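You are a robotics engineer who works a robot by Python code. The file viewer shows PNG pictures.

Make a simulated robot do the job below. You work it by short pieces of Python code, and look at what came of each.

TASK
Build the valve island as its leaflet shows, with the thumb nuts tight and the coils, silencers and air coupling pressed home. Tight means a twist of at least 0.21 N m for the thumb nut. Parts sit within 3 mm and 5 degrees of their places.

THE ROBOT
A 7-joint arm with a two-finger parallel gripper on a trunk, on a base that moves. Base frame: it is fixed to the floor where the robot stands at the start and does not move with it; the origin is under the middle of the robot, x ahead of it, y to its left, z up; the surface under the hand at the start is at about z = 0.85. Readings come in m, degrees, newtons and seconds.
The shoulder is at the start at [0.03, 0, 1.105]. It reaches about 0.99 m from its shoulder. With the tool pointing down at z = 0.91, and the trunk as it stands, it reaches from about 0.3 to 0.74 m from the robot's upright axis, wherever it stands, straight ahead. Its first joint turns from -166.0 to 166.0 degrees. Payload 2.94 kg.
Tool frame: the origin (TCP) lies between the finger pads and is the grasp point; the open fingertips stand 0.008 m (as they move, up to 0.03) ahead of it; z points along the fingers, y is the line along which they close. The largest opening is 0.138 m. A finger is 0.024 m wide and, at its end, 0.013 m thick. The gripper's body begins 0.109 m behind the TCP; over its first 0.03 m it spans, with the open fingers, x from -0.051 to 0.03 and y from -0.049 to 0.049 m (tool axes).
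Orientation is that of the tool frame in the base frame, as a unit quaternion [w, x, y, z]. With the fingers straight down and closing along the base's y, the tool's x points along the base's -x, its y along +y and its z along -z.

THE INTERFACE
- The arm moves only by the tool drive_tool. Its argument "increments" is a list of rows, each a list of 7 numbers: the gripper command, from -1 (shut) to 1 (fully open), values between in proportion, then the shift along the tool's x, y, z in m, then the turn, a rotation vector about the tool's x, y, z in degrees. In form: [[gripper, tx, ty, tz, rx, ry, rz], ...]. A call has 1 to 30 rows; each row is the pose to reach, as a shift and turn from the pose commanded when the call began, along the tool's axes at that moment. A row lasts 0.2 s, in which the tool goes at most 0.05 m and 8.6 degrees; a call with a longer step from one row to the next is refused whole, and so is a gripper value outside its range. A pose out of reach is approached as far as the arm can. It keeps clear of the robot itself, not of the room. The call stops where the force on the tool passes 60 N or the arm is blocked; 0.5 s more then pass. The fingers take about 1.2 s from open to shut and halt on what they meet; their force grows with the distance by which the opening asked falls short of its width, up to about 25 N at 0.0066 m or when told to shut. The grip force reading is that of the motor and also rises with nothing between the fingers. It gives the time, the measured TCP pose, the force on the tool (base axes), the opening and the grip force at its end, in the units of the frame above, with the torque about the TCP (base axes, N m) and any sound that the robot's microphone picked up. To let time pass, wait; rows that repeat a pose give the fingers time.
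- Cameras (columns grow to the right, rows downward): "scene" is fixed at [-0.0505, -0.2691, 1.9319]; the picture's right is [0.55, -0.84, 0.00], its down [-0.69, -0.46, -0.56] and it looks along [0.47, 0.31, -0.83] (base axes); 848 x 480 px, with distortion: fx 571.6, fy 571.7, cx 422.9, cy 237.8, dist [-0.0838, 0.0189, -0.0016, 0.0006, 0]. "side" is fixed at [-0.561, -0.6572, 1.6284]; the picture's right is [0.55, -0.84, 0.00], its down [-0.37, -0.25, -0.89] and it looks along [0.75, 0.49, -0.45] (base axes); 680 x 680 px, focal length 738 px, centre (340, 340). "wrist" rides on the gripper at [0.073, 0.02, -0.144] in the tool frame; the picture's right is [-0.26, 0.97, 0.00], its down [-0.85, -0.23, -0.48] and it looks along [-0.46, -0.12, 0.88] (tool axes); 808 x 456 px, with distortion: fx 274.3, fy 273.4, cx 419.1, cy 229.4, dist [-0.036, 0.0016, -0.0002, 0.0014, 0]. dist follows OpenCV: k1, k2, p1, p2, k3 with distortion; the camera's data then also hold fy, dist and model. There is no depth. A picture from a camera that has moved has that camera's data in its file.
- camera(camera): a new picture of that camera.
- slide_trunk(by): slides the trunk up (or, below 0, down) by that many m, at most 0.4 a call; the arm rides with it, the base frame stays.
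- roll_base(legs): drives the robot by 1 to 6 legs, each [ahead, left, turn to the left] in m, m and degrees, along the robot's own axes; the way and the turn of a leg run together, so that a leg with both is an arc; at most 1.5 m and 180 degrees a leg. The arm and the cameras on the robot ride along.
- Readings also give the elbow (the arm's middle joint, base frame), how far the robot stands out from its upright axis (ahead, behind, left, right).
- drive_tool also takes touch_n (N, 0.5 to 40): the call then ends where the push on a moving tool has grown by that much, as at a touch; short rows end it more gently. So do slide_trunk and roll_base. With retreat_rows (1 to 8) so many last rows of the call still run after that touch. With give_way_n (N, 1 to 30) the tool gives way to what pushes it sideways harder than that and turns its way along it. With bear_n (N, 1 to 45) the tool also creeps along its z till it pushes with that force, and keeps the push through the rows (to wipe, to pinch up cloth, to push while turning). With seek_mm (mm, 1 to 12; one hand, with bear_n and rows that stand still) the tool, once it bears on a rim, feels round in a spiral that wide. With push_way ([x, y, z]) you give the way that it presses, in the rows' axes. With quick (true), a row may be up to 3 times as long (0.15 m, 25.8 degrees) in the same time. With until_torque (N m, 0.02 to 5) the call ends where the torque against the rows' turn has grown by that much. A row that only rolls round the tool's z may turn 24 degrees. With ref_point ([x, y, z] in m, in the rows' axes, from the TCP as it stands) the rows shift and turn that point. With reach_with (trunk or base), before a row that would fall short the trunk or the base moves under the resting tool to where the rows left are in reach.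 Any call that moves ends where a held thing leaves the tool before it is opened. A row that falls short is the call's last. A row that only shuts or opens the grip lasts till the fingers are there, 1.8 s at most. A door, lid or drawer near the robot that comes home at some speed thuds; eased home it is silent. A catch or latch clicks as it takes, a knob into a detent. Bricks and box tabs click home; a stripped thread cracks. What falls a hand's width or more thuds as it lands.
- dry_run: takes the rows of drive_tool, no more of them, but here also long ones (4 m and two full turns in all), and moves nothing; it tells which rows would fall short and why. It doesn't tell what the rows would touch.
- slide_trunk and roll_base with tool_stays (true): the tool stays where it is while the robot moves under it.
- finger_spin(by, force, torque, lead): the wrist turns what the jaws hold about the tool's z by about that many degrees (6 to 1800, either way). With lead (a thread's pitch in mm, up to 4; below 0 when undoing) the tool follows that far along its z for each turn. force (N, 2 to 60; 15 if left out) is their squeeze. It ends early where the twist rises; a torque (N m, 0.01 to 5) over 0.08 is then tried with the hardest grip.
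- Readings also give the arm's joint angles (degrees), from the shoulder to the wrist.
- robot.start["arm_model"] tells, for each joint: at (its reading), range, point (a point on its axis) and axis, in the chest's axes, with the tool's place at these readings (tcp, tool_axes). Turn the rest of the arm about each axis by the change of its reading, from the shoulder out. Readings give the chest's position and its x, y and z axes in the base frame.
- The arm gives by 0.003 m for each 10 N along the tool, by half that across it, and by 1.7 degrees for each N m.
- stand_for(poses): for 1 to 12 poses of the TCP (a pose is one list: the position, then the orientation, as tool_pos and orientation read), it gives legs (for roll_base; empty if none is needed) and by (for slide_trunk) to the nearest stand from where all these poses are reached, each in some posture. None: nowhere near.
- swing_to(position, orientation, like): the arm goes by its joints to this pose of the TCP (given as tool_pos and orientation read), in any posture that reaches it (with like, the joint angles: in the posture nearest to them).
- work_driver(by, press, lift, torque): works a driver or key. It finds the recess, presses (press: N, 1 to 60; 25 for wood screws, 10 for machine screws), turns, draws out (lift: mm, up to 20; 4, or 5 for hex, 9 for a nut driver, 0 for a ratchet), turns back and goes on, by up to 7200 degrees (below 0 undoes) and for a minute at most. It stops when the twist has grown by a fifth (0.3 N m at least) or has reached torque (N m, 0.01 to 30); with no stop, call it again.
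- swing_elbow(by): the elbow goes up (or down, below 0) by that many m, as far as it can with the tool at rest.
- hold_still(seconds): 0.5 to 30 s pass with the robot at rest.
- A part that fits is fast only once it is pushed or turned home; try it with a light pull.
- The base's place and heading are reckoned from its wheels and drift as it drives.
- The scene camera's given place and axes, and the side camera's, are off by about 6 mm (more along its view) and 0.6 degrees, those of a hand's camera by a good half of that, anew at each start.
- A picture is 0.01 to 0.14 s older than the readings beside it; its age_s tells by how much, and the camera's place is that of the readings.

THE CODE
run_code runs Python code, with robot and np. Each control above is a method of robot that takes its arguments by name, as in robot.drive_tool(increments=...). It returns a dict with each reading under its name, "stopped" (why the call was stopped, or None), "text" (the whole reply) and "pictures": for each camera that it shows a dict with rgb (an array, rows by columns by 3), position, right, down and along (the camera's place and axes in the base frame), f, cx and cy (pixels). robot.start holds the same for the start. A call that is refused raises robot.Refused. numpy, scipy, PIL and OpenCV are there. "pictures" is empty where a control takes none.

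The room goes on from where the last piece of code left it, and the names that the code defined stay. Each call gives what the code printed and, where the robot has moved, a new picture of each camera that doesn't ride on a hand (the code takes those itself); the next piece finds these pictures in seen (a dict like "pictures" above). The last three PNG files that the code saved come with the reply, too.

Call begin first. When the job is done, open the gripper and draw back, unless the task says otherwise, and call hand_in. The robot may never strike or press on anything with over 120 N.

Request:
begin()

```text
The code runs in /workdir/runs/start0.
time_s: 0.0
tool_pos: [0.4179, 0.1096, 1.2038]
orientation: [0.0, -0.001, 1.0, 0.001]
wrist_force: [0.3, -0.3, 0.1]
wrist_torque: [-0.03, 0.01, 0.01]
gripper_width: 0.1381
grasp_force: 0.2
joint angles: [7.6, 3.1, 24.5, 90.5, -1.3, 86.7, 17.0]
elbow: [0.0833, 0.0046, 1.4639]
trunk travel left (down, up): [-0.325, 0.129]
robot x, y, heading: [0.0023, -0.0008, -0.0]
stands out: [0.469, 0.283, 0.283, 0.283]
chest position: [0.0008, 0.0002, 1.1047]
chest axes: [[1.0, 0.0, 0.0], [0.0, 1.0, 0.0], [0.0, 0.0, 1.0]]
at 0 s; pictures: scene, side
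```

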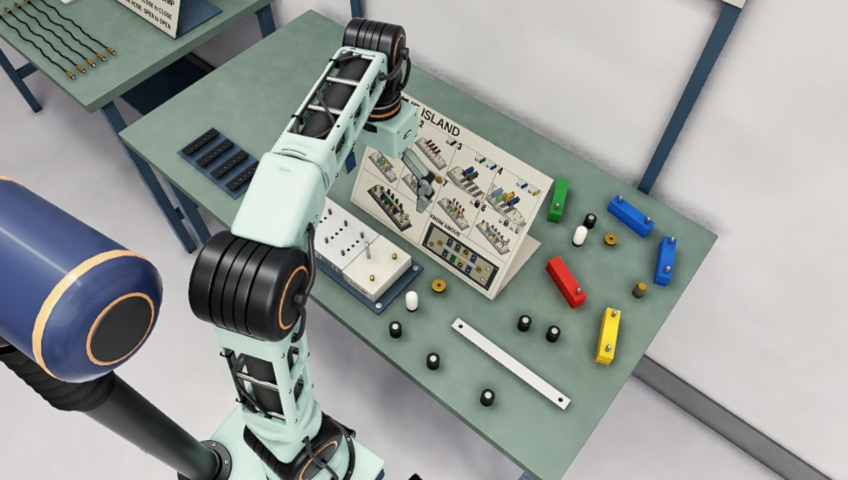

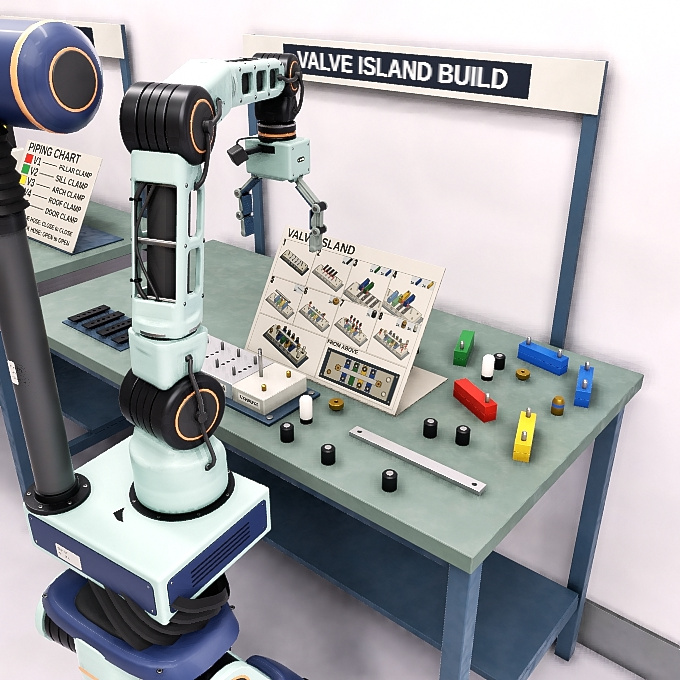

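```python
import cv2, json
from PIL import Image
print({k:(v if k!='pictures' else None) for k,v in robot.start.items() if k!='text'})
r=robot.camera(camera='wrist')
p=r['pictures']['wrist']
print({k:v for k,v in p.items() if k!='rgb'})
Image.fromarray(p['rgb']).save('w.png')
s=robot.start['pictures']
print(s.keys())
print({k:v for k,v in s['scene'].items() if k!='rgb'})
Image.fromarray(s['scene']['rgb'][80:320,330:580]).resize((1250,1200),Image.LANCZOS).save('a.png')
Image.fromarray(s['side']['rgb'][220:430,230:460]).resize((1150,1050),Image.LANCZOS).save('b.png')
```

```text
{'stopped': None, 'time_s': 0.0, 'tool_pos': [0.4179, 0.1096, 1.2038], 'orientation': [0.0, -0.001, 1.0, 0.001], 'wrist_force': [0.3, -0.3, 0.1], 'wrist_torque': [-0.03, 0.01, 0.01], 'gripper_width': 0.1381, 'grasp_force': 0.2, 'joint angles': [7.6, 3.1, 24.5, 90.5, -1.3, 86.7, 17.0], 'elbow': [0.0833, 0.0046, 1.4639], 'trunk travel left (down, up)': [-0.325, 0.129], 'robot x, y, heading': [0.0023, -0.0008, -0.0], 'stands out': [0.469, 0.283, 0.283, 0.283], 'chest position': [0.0008, 0.0002, 1.1047], 'chest axes': [[1.0, 0.0, 0.0], [0.0, 1.0, 0.0], [0.0, 0.0, 1.0]], 'pictures': None, 'arm_model': {'at': [7.57, 3.13, 24.53, 90.49, -1.3, 86.66, 17.0], 'range': [[-164.0, 164.0], [-84.0, 118.0], [-147.0, 147.0], [2.0, 147.0], [-164.0, 164.0], [-115.0, 115.0], [-172.0, 172.0]], 'point': [[0.03, 0.0, -0.14], [0.03, 0.0, 0.0], [0.0359, -0.0008, 0.1078], [0.0822, 0.0074, 0.3578], [0.1912, 0.0399, 0.3854], [0.4184, 0.1094, 0.3715], [0.4184, 0.1094, 0.3015]], 'axis': [[0.0, 0.0, -1.0], [0.1318, 0.9913, 0.0], [0.0541, -0.0072, 0.9985], [-0.291, 0.9565, 0.0227], [0.9547, 0.2918, -0.0582], [-0.2923, 0.9563, -0.0001], [0.0001, 0.0, -1.0]], 'slides': [False, False, False, False, False, False, False], 'tcp': [0.4185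, 0.1094, 0.0995], 'tool_axes': [[-1.0, 0.0, -0.0001], [0.0, 1.0, 0.0], [0.0001, 0.0, -1.0]]}}
{'position': array([0.3468, 0.1284, 1.3477]), 'right': array([0.2626, 0.9649, 0.0013]), 'down': array([ 0.8484, -0.2315,  0.476 ]), 'along': array([ 0.4596, -0.1239, -0.8795]), 'f': 274.3, 'cx': 419.1, 'cy': 229.4, 'fy': 273.4, 'dist': array([-0.036 ,  0.0016, -0.0002,  0.0014,  0.    ]), 'model': 'radial', 'age_s': 0.035}
dict_keys(['scene', 'wrist', 'side'])
{'position': array([-0.0505, -0.2691,  1.9319]), 'right': array([ 0.5482, -0.8364,  0.    ]), 'down': array([-0.6947, -0.4553, -0.5569]), 'along': array([ 0.4657,  0.3053, -0.8306]), 'f': 571.6, 'cx': 422.9, 'cy': 237.8, 'fy': 571.7, 'dist': array([-0.0838,  0.0189, -0.0016,  0.0006,  0.    ]), 'model': 'radial', 'age_s': 0.071}
at 0 s; pictures: w.png, a.png, b.png
```

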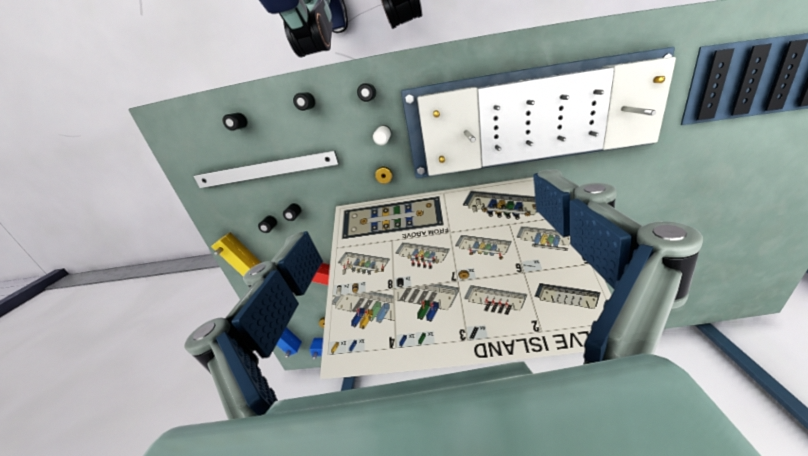

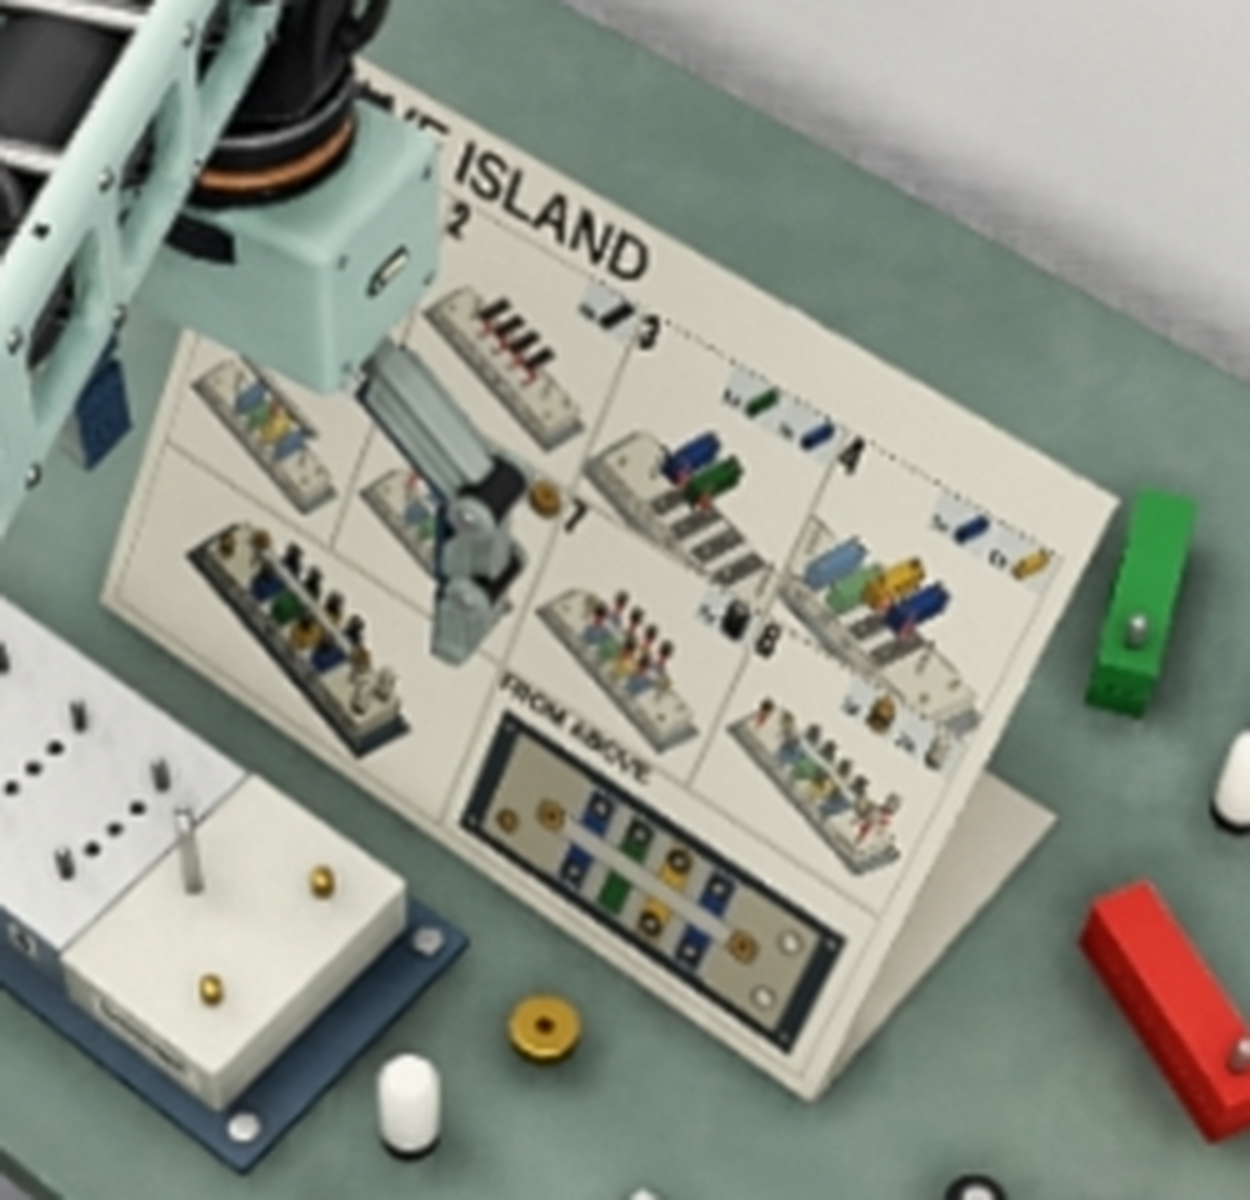

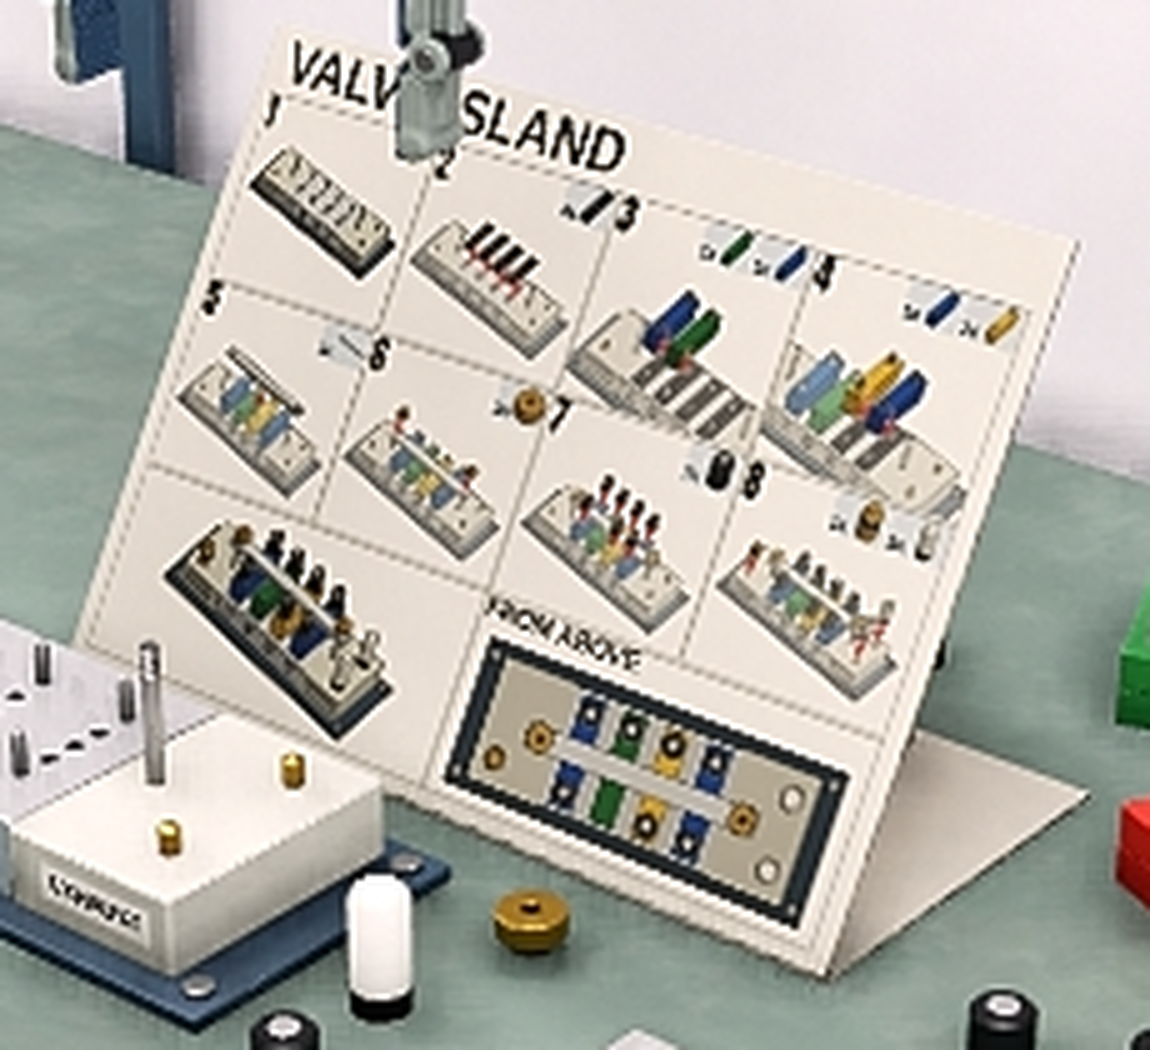

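```python
from scipy.spatial.transform import Rotation as Rot
np.set_printoptions(precision=4,suppress=True,linewidth=160)
def q2R(q): return Rot.from_quat([q[1],q[2],q[3],q[0]]).as_matrix()
def R2q(R):
    q=Rot.from_matrix(R).as_quat(); return [float(q[3]),float(q[0]),float(q[1]),float(q[2])]
def camK(c):
    K=np.array([[c['f'],0,c['cx']],[0,c.get('fy',c['f']),c['cy']],[0,0,1.]])
    d=np.array(c.get('dist',np.zeros(5)),float)
    return K,d
def camR(c): return np.array([c['right'],c['down'],c['along']],float).T
def ray(c,uv):
    K,d=camK(c)
    n=cv2.undistortPointsIter(np.array(uv,float).reshape(-1,1,2),K,d,None,None,(3,50,1e-9)).reshape(-1,2)[0]
    v=camR(c)@np.array([n[0],n[1],1.]); return v/np.linalg.norm(v)
def onz(c,uv,z):
    v=ray(c,uv); o=np.array(c['position']); return o+v*(z-o[2])/v[2]
def proj(c,P):
    K,d=camK(c); P=np.array(P,float).reshape(-1,3)
    Pc=(P-np.array(c['position']))@camR(c)
    uv,_=cv2.projectPoints(Pc,np.zeros(3),np.zeros(3),K,d); return uv.reshape(-1,2)
def tri(obs):
    A=np.zeros((3,3));b=np.zeros(3)
    for c,uv in obs:
        v=ray(c,uv);M=np.eye(3)-np.outer(v,v);A+=M;b+=M@np.array(c['position'])
    P=np.linalg.solve(A,b)
    return P,[np.round(proj(c,P)[0]-np.array(uv),1) for c,uv in obs]
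S0=robot.start['pictures']
sc,sd,w0=S0['scene'],S0['side'],p
print('leaflet TR',tri([(sc,(553.5,180)),(sd,(445.5,268))]))
print('leaflet BR',tri([(sc,(492,300)),(sd,(395,415))]))
print('leaflet TR',tri([(sc,(553.5,180)),(sd,(445.5,268)),(w0,(320,377))]))
print('leaflet BR',tri([(sc,(492,300)),(sd,(395,415)),(w0,(336,206))]))
print('leaflet BL',onz(sc,(350,200),0.85), onz(w0,(535,177),0.85))
print('table corner',tri([(sc,(717,237)),(sd,(643,374))]))
for n,uv in dict(green=(559,200),blue1=(631,216),blue2=(665,260),red=(566,282),yellow=(608,336),coupling=(640,290),nut1=(439,285),nut2=(611,239),sil1=(412,300),sil2=(580,235),c1=(395,329),c2=(433,361),c3=(487,397),c4=(524,323),c5=(553,333),c6=(590,220),barA=(459,326),barB=(562,402),gask1=(201,143),gask4=(243,176)).items():
    print(n,onz(sc,uv,0.865))
```

```text
leaflet TR (array([ 0.6417, -0.1049,  1.1247]), [array([ 1.5, -0.1]), array([-1.4,  0.3])])
leaflet BR (array([ 0.4955, -0.0874,  0.8688]), [array([ 1.4, -0.1]), array([-1.5,  0.1])])
leaflet TR (array([ 0.6537, -0.0997,  1.1168]), [array([ 1. , -2.8]), array([-1.4,  1.7]), array([-2. , -0.9])])
leaflet BR (array([ 0.5056, -0.0831,  0.8595]), [array([ 1.5, -2.6]), array([-1. ,  1.2]), array([-1.1, -1.7])])
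leaflet BL [0.5515 0.3338 0.85  ] [0.5558 0.298  0.85  ]
table corner (array([ 0.9195, -0.4444,  0.8682]), [array([ 2.1, -0.2]), array([-2.1,  0.6])])
green [ 0.8137 -0.087   0.865 ]
blue1 [ 0.8644 -0.2492  0.865 ]
blue2 [ 0.7924 -0.3594  0.865 ]
red [ 0.6204 -0.1967  0.865 ]
yellow [ 0.5527 -0.3241  0.865 ]
coupling [ 0.6897 -0.3399  0.865 ]
nut1 [0.4652 0.028  0.865 ]
nut2 [ 0.7781 -0.2349  0.865 ]
sil1 [0.4038 0.0561 0.865 ]
sil2 [ 0.7492 -0.1708  0.865 ]
c1 [0.3296 0.048  0.865 ]
c2 [ 0.314  -0.0539  0.865 ]
c3 [ 0.3089 -0.1795  0.865 ]
c4 [ 0.4853 -0.1658  0.865 ]
c5 [ 0.4976 -0.2261  0.865 ]
c6 [ 0.8006 -0.1728  0.865 ]
barA [ 0.4067 -0.0574  0.865 ]
barB [ 0.3778 -0.3048  0.865 ]
gask1 [0.4798 0.7607 0.865 ]
gask4 [0.4583 0.5909 0.865 ]
at 0 s; pictures: none, as the robot has not moved
```

```python
ST={'r':robot.start,'g':1.0}
def upd(r):
    if 'tool_pos' in r: ST['r']=r
    return r
def pose(): return np.array(ST['r']['tool_pos']),q2R(ST['r']['orientation'])
def brief(r=None):
    r=r or ST['r']
    print('t',r['time_s'],'pos',r['tool_pos'],'F',r['wrist_force'],'T',r['wrist_torque'],'w',r['gripper_width'],'gf',r['grasp_force'],'stop',r['stopped'])
def g_of(w): return float(np.clip(2*w/0.138-1,-1,1))
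def Rdown(yaw=0,pitch=0,roll=0):
    # yaw about world z; pitch>0 tilts the fingers forward (toward +x of yawed frame)
    R0=np.diag([-1.,1,-1])
    return Rot.from_euler('z',yaw,degrees=True).as_matrix()@Rot.from_euler('y',-pitch,degrees=True).as_matrix()@Rot.from_euler('x',roll,degrees=True).as_matrix()@R0
def rows_to(P,R,g=None,step=0.04,rstep=7,frm=None,nmin=1):
    p0,R0=frm or pose(); g=ST['g'] if g is None else g
    d=R0.T@(np.array(P,float)-p0); rv=Rot.from_matrix(R0.T@R).as_rotvec(degrees=True)
    n=max(nmin,int(np.ceil(np.linalg.norm(d)/step)),int(np.ceil(np.linalg.norm(rv)/rstep)))
    return [[float(g)]+[float(x) for x in d*i/n]+[float(x) for x in rv*i/n] for i in range(1,n+1)]
def move(P,R=None,g=None,step=0.04,rstep=7,quiet=False,**kw):
    if R is None: R=pose()[1]
    if g is not None: ST['g']=g
    while True:
        rows=rows_to(P,R,None,step,rstep)
        last=len(rows)<=30
        r=upd(robot.drive_tool(increments=rows[:30],**kw))
        if r['stopped'] or last: break
    p1,R1=pose()
    err=np.array(P)-p1; ea=np.linalg.norm(Rot.from_matrix(R1.T@R).as_rotvec(degrees=True))
    if not quiet or r['stopped']:
        brief(r); print('   err mm',np.round(err*1000,1),'deg',round(ea,2))
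    return r
def dry(P,R):
    rows=rows_to(P,R,None,0.1,20)
    return robot.dry_run(increments=rows[:30])['text']
PICS={}
def snap(name=None,cam='wrist'):
    r=robot.camera(camera=cam); c=r['pictures'][cam]
    c['tool']=pose()
    if name: PICS[name]=c
    return c
def save(c,fn,box=None,k=2,rot=False):
    im=c['rgb'] if isinstance(c,dict) else c
    if box: im=im[box[1]:box[3],box[0]:box[2]]
    if rot: im=im[::-1,::-1]
    Image.fromarray(np.ascontiguousarray(im)).resize((int(im.shape[1]*k),int(im.shape[0]*k)),Image.LANCZOS).save(fn)
LB=np.array([0.5056,-0.0831,0.855]); Lu=np.array([0.129,0.992,0]); Lv=np.array([0.498,-0.056,0.865]); Ln=np.cross(Lv,Lu); Ln/=np.linalg.norm(Ln)
print(Ln)
P=LB+Lu*0.19+Lv*0.20+Ln*0.09
R=Rdown(-7,45)
print(P,dry(P,R))
```

```text
[-0.8581  0.1116  0.5012]
[0.5525 0.1042 1.0731] every row is in reach
at 0 s; pictures: scene, side
```

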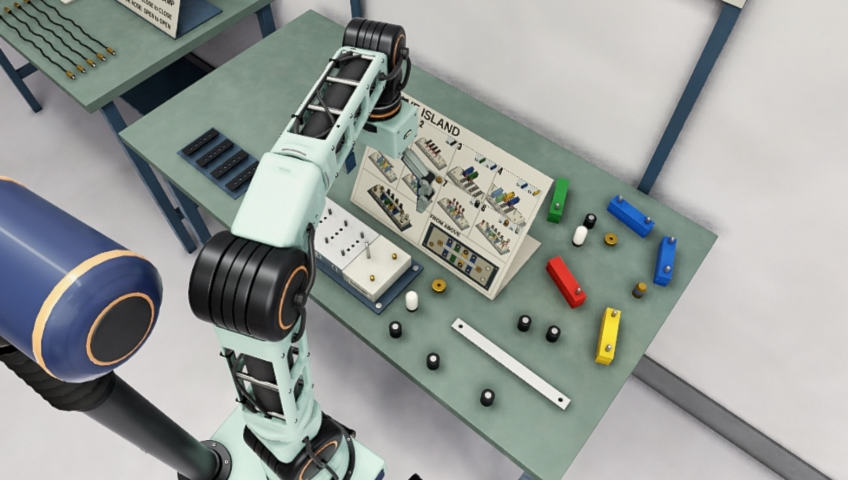

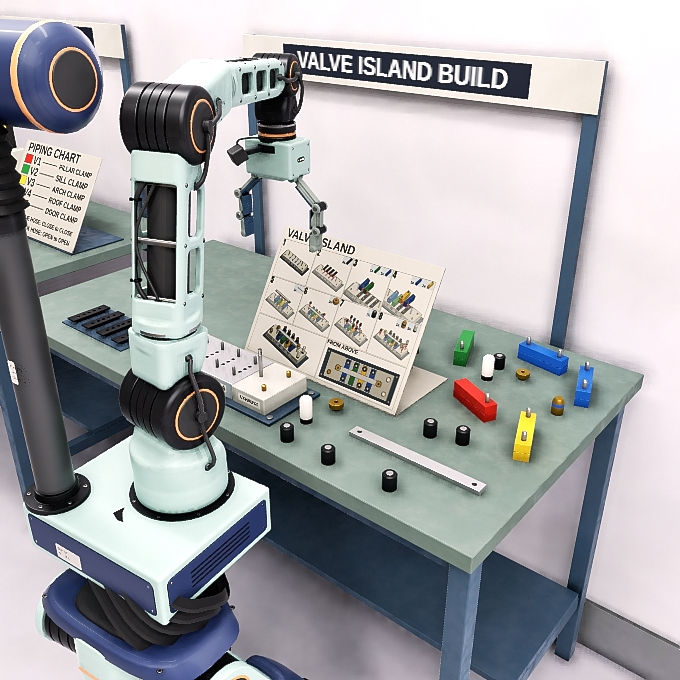

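```python
move(P,R)
c=snap('L1'); save(c,'w.png',k=2,rot=True)
```

```text
t 2.4 pos [0.5534, 0.1036, 1.0735] F [-0.7, -0.4, 0.2] T [0.03, -0.01, 0.03] w 0.1381 gf 0.2 stop None
   err mm [-0.9  0.6 -0.4] deg 0.32
at 2 s; pictures: scene, side, w.png
```

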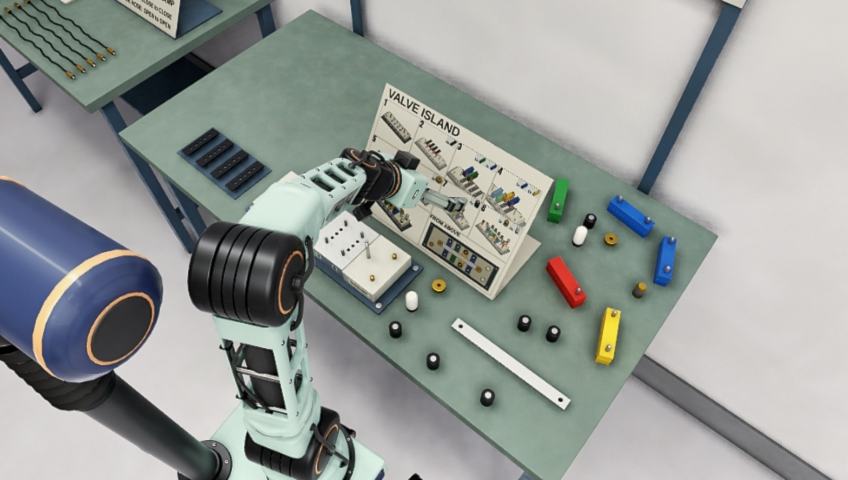

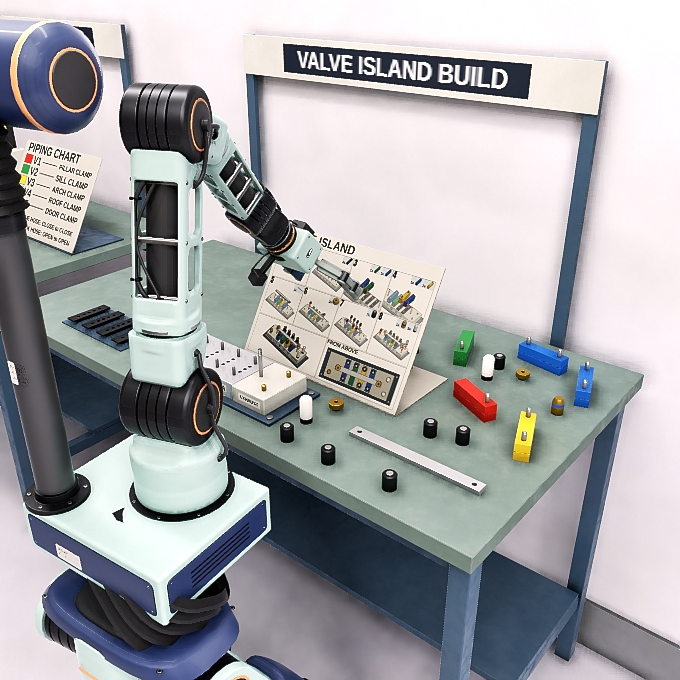

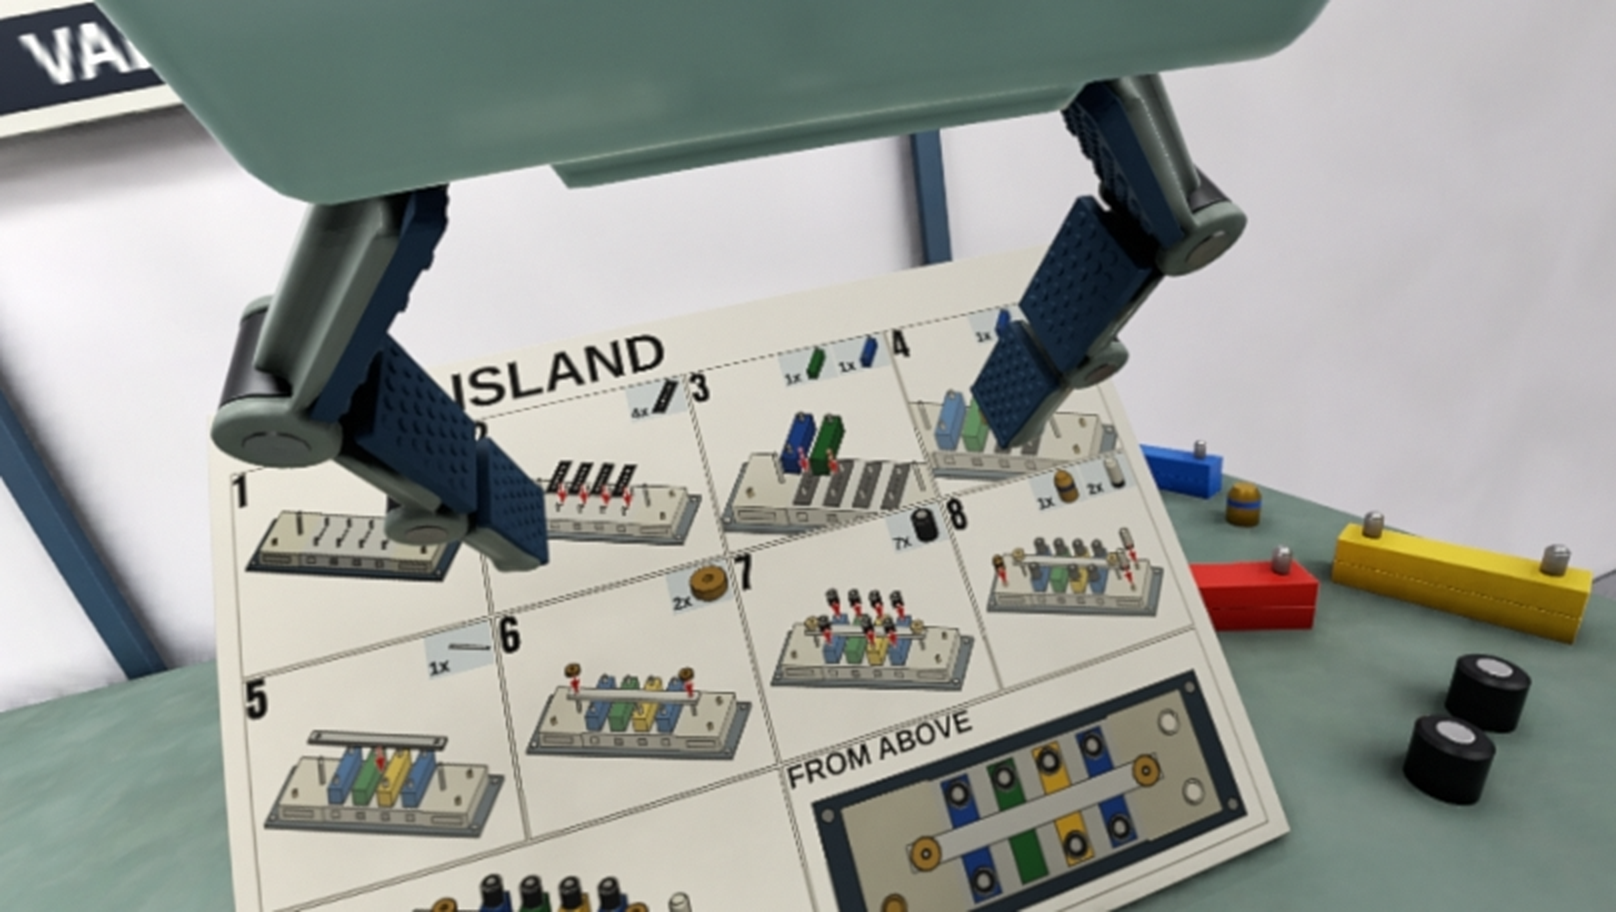

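```python
R=Rdown(-7,40)
for i,(u,v) in enumerate([(0.27,0.20),(0.12,0.20)]):
    move(LB+Lu*u+Lv*v+Ln*0.045,R)
    c=snap('L2_%d'%i); save(c,'w%d.png'%i,box=(150,0,650,300),k=3.2,rot=True)
```

```text
t 3.6 pos [0.6018, 0.1785, 1.0507] F [-1.2, 1.0, 0.0] T [0.05, 0.01, 0.01] w 0.1381 gf 0.0 stop None
   err mm [-0.4  0.1 -0.1] deg 0.25
t 4.8 pos [0.5809, 0.0295, 1.0513] F [-0.1, 0.5, -0.8] T [0.0, 0.01, -0.03] w 0.1381 gf 0.0 stop None
   err mm [ 1.2  0.3 -0.7] deg 0.39
at 5 s; pictures: scene, side, w0.png, w1.png
```

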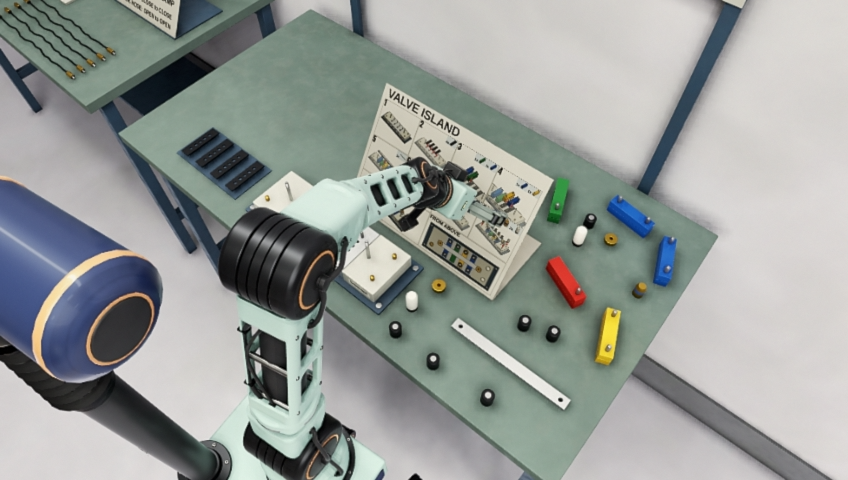

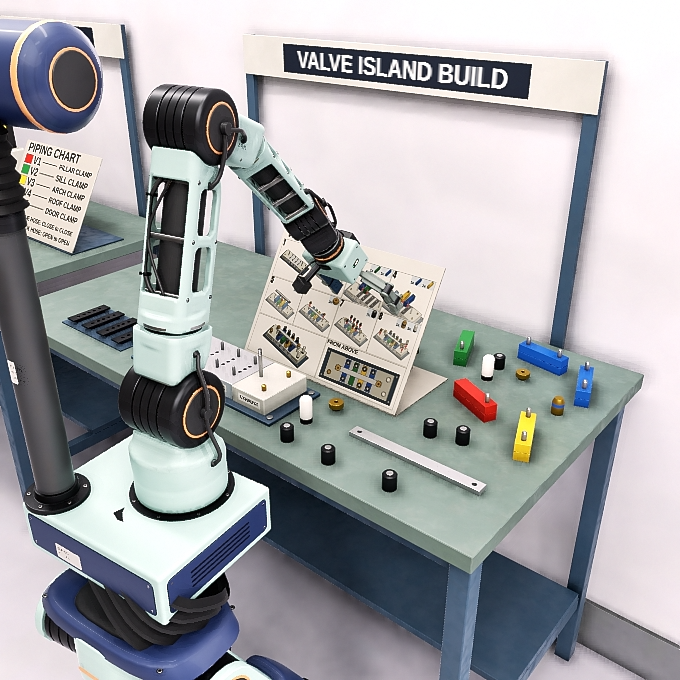

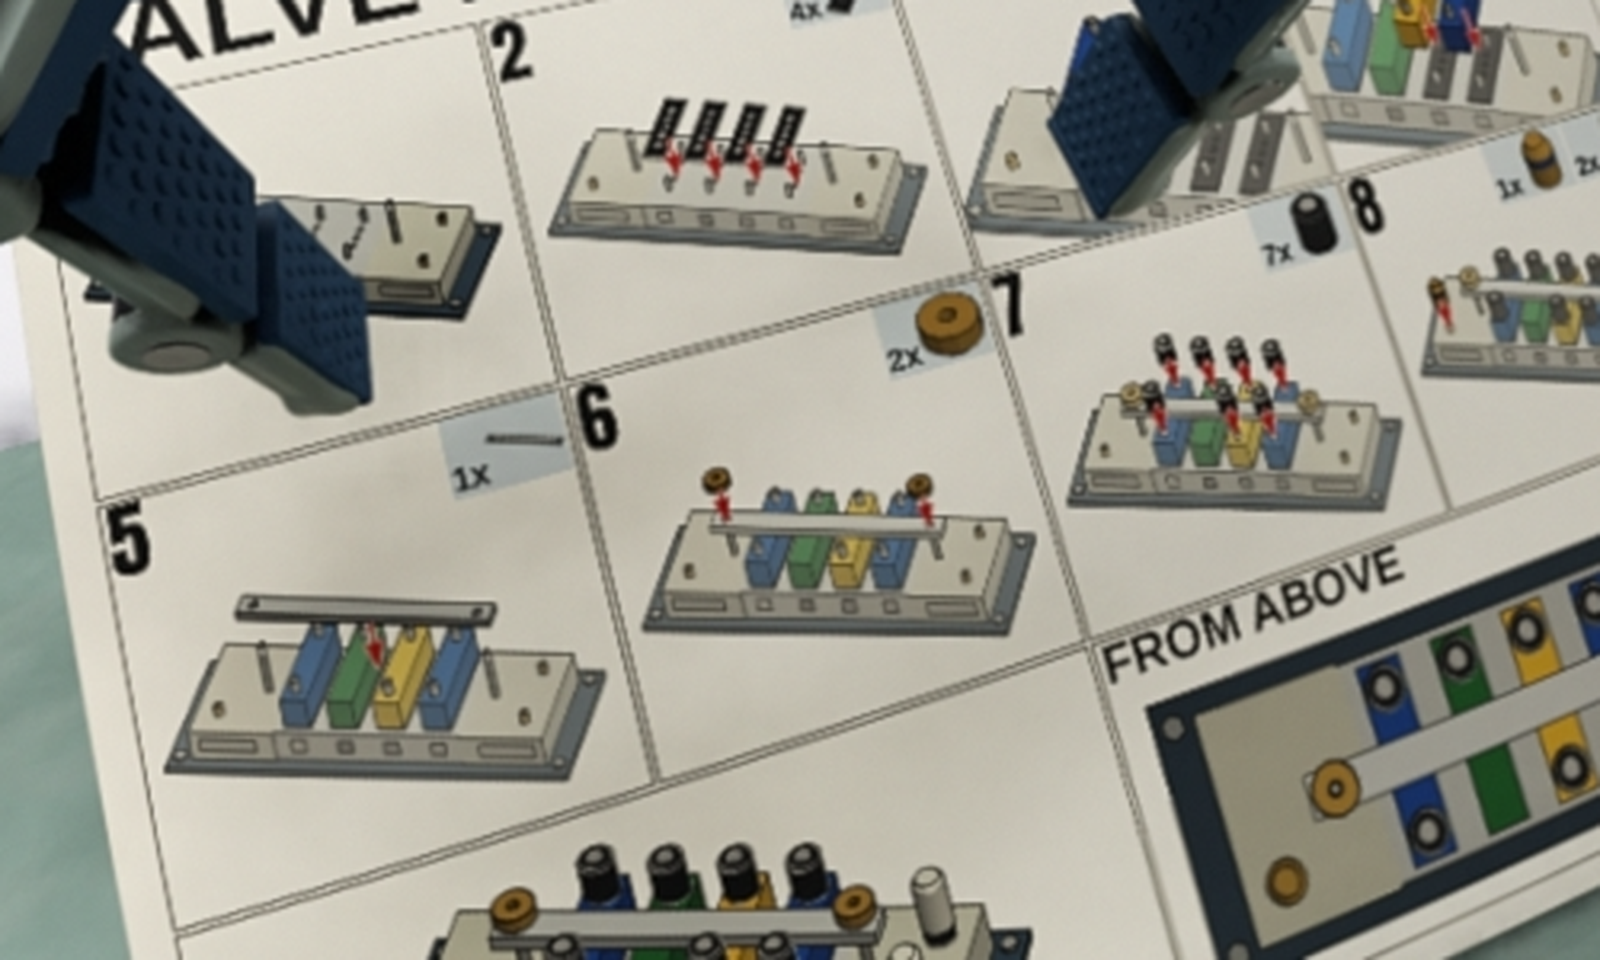

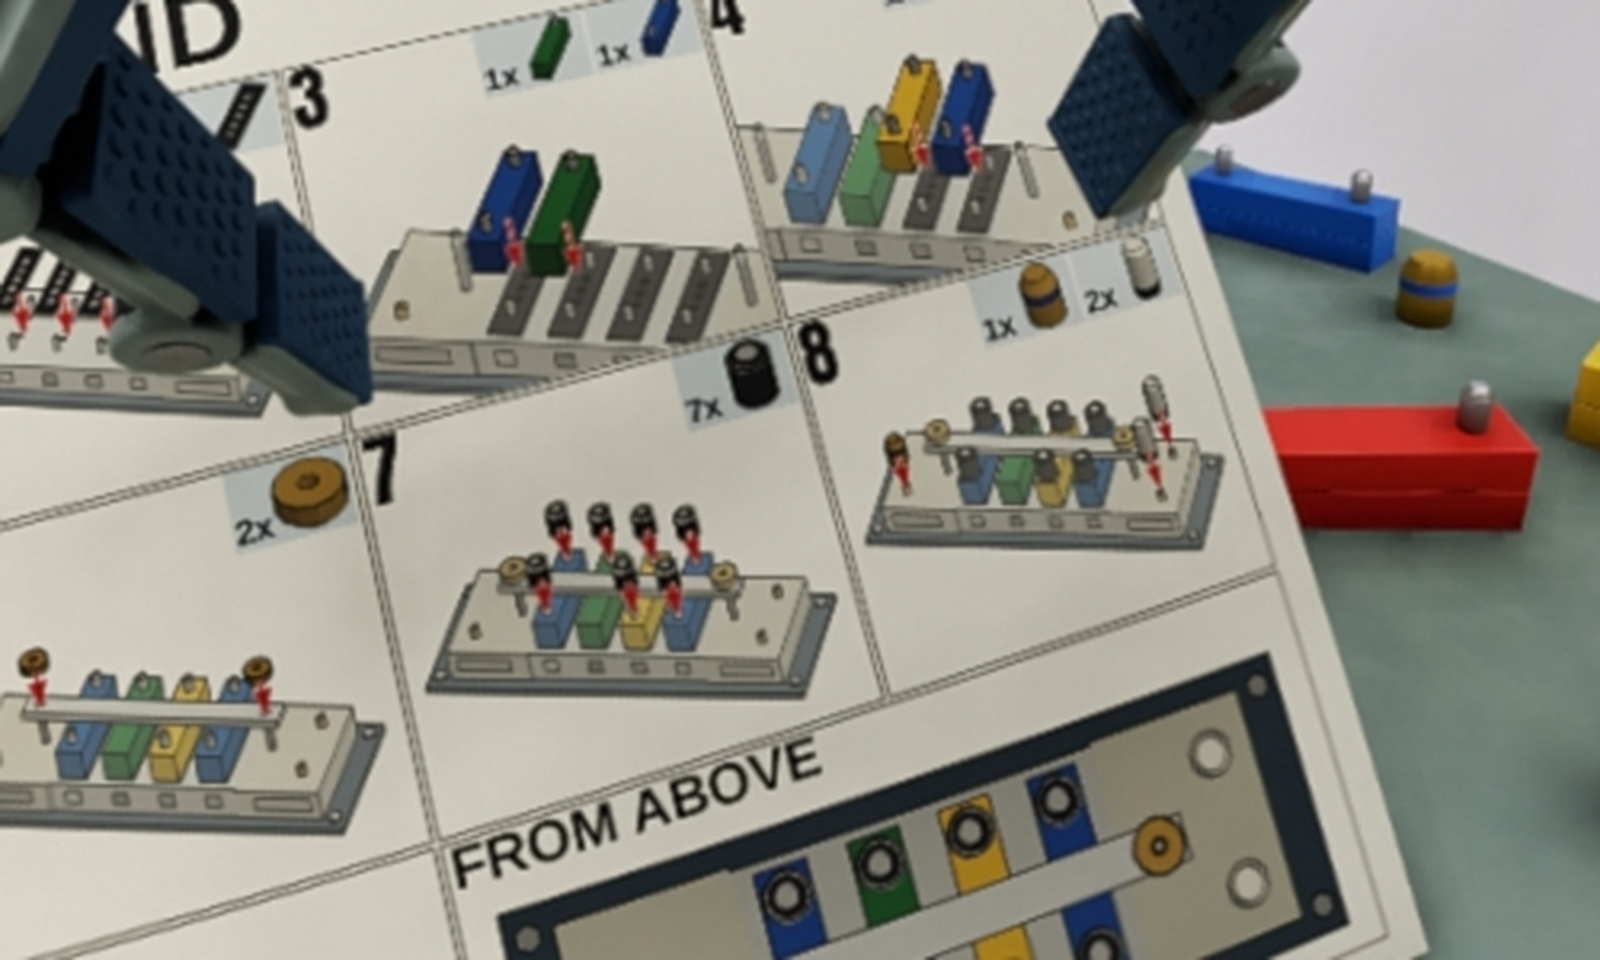

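```python
print(onz(w0,(548,120),0.89),onz(w0,(420,96),0.89),onz(w0,(676,57),0.89),onz(w0,(657,141),0.89),onz(w0,(427,174),0.89))
move([0.48,0.10,1.12],Rdown(-7,20))
move([0.43,0.25,1.03],Rdown(-7,0))
c=snap('M0'); save(c,'w0.png',k=2,rot=True)
```

```text
[0.4496 0.3114 0.89  ] [0.3645 0.1255 0.89  ] [0.4071 0.5016 0.89  ] [0.5285 0.4875 0.89  ] [0.4851 0.1053 0.89  ]
t 6.1 pos [0.4806, 0.1019, 1.1191] F [-0.5, 0.4, 0.3] T [0.0, 0.0, 0.0] w 0.1381 gf 0.0 stop None
   err mm [-0.6 -1.9  0.9] deg 0.29
t 7.5 pos [0.431, 0.2492, 1.0282] F [0.6, -0.8, 0.2] T [0.04, 0.03, -0.03] w 0.1381 gf 0.0 stop None
   err mm [-1.   0.8  1.8] deg 0.28
at 7 s; pictures: scene, side, w0.png
```

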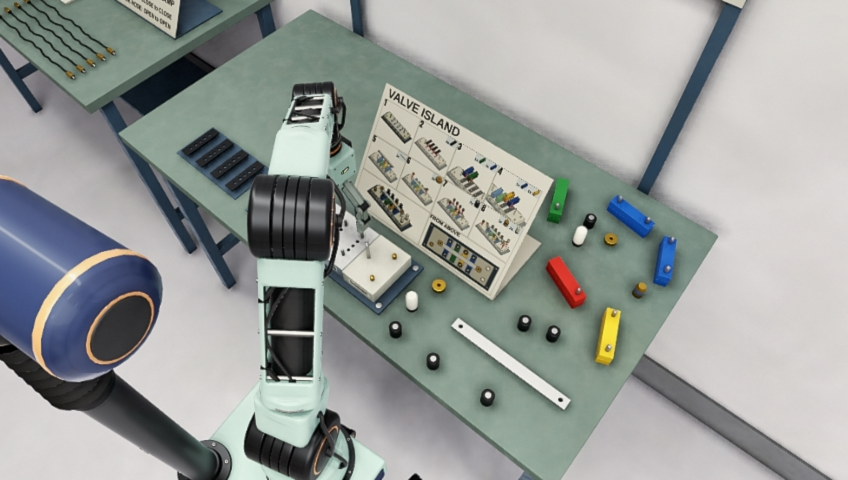

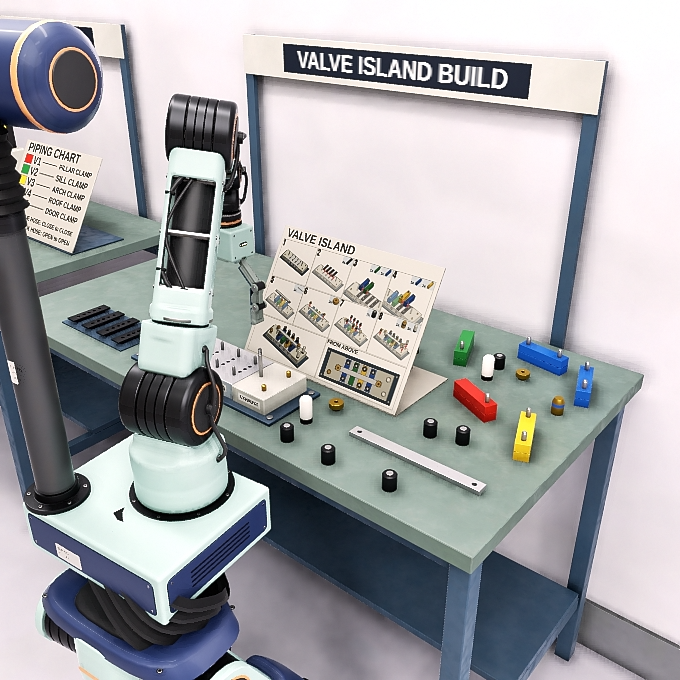

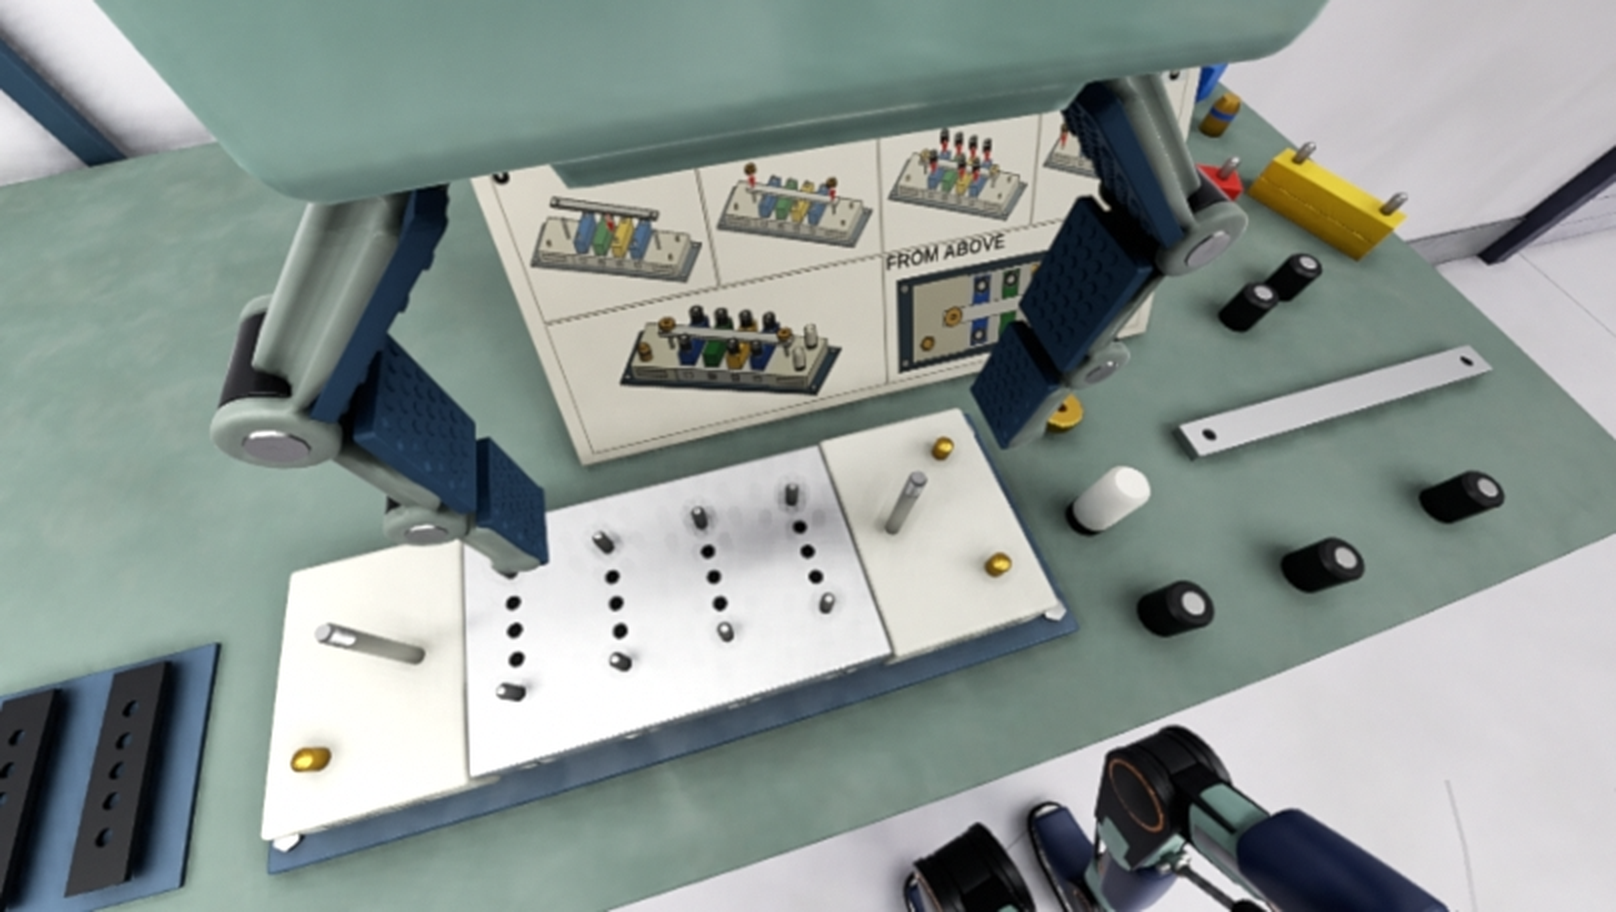

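```python
print(ST['r']['joint angles'])
views=[((0.45,0.31,1.00),-7,0),((0.44,0.29,1.00),-60,0),((0.44,0.29,1.02),-110,0),((0.44,0.33,1.00),45,0),((0.44,0.33,1.0),100,0),((0.40,0.31,1.08),-7,-20),((0.47,0.31,0.99),-7,20)]
ims=[]
for i,(P,y,pi) in enumerate(views):
    move(P,Rdown(y,pi)); print(ST['r']['joint angles'])
    c=snap('C%d'%i); ims.append(c['rgb'][::-1,::-1])
Image.fromarray(np.vstack([np.hstack(ims[0:2]),np.hstack(ims[2:4])])).save('w0.png')
Image.fromarray(np.vstack([np.hstack(ims[4:6]),np.hstack([ims[6],ims[6]*0])])).save('w1.png')
```

```text
[-12.0, 20.2, 24.7, 99.3, -9.2, 62.8, 46.4]
t 8.3 pos [0.4504, 0.3092, 1.0015] F [1.0, -0.4, 0.0] T [0.02, 0.0, -0.01] w 0.1381 gf 0.0 stop None
   err mm [-0.4  0.8 -1.5] deg 0.5
[-19.0, 29.6, 23.8, 89.9, -12.7, 63.5, 53.2]
t 10.2 pos [0.4382, 0.2894, 1.0006] F [0.8, 0.3, 0.2] T [0.0, 0.02, 0.05] w 0.1381 gf 0.1 stop None
   err mm [ 1.8  0.6 -0.6] deg 0.36
[-24.2, 24.9, 14.5, 95.8, -6.8, 59.8, 100.6]
t 12.2 pos [0.4412, 0.2904, 1.0211] F [0.7, -0.2, -0.2] T [0.06, 0.0, 0.0] w 0.1381 gf 0.0 stop None
   err mm [-1.2 -0.4 -1.1] deg 0.23
[-32.2, 23.5, 4.1, 93.5, -2.0, 63.0, 147.1]
t 17.3 pos [0.4387, 0.3307, 0.9992] F [0.2, 0.5, -0.3] T [-0.05, -0.02, 0.0] w 0.1381 gf 0.0 stop None
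   err mm [ 1.3 -0.7  0.8] deg 0.67
[-14.3, 32.3, 34.9, 89.7, -19.9, 64.4, 8.2]
t 19.2 pos [0.4395, 0.3305, 1.0011] F [-1.0, 0.5, -0.1] T [-0.02, 0.01, 0.0] w 0.1381 gf 0.1 stop None
   err mm [ 0.5 -0.5 -1.1] deg 0.12
[-6.2, 36.1, 47.6, 89.7, -28.3, 66.7, -40.3]
t 22.9 pos [0.4011, 0.3104, 1.0801] F [0.2, 0.4, -0.5] T [0.02, 0.0, 0.03] w 0.1381 gf 0.0 stop None
   err mm [-1.1 -0.4 -0.1] deg 0.33
[-14.2, 31.7, 28.4, 77.2, 0.1, 87.9, 48.1]
t 24.5 pos [0.4692, 0.3096, 0.9897] F [-0.1, -0.8, 0.8] T [-0.03, 0.0, -0.01] w 0.1381 gf 0.0 stop None
   err mm [0.8 0.4 0.3] deg 0.47
[-29.1, 23.2, 17.0, 103.8, -31.8, 45.2, 72.2]
at 24 s; pictures: scene, side, w0.png, w1.png
```

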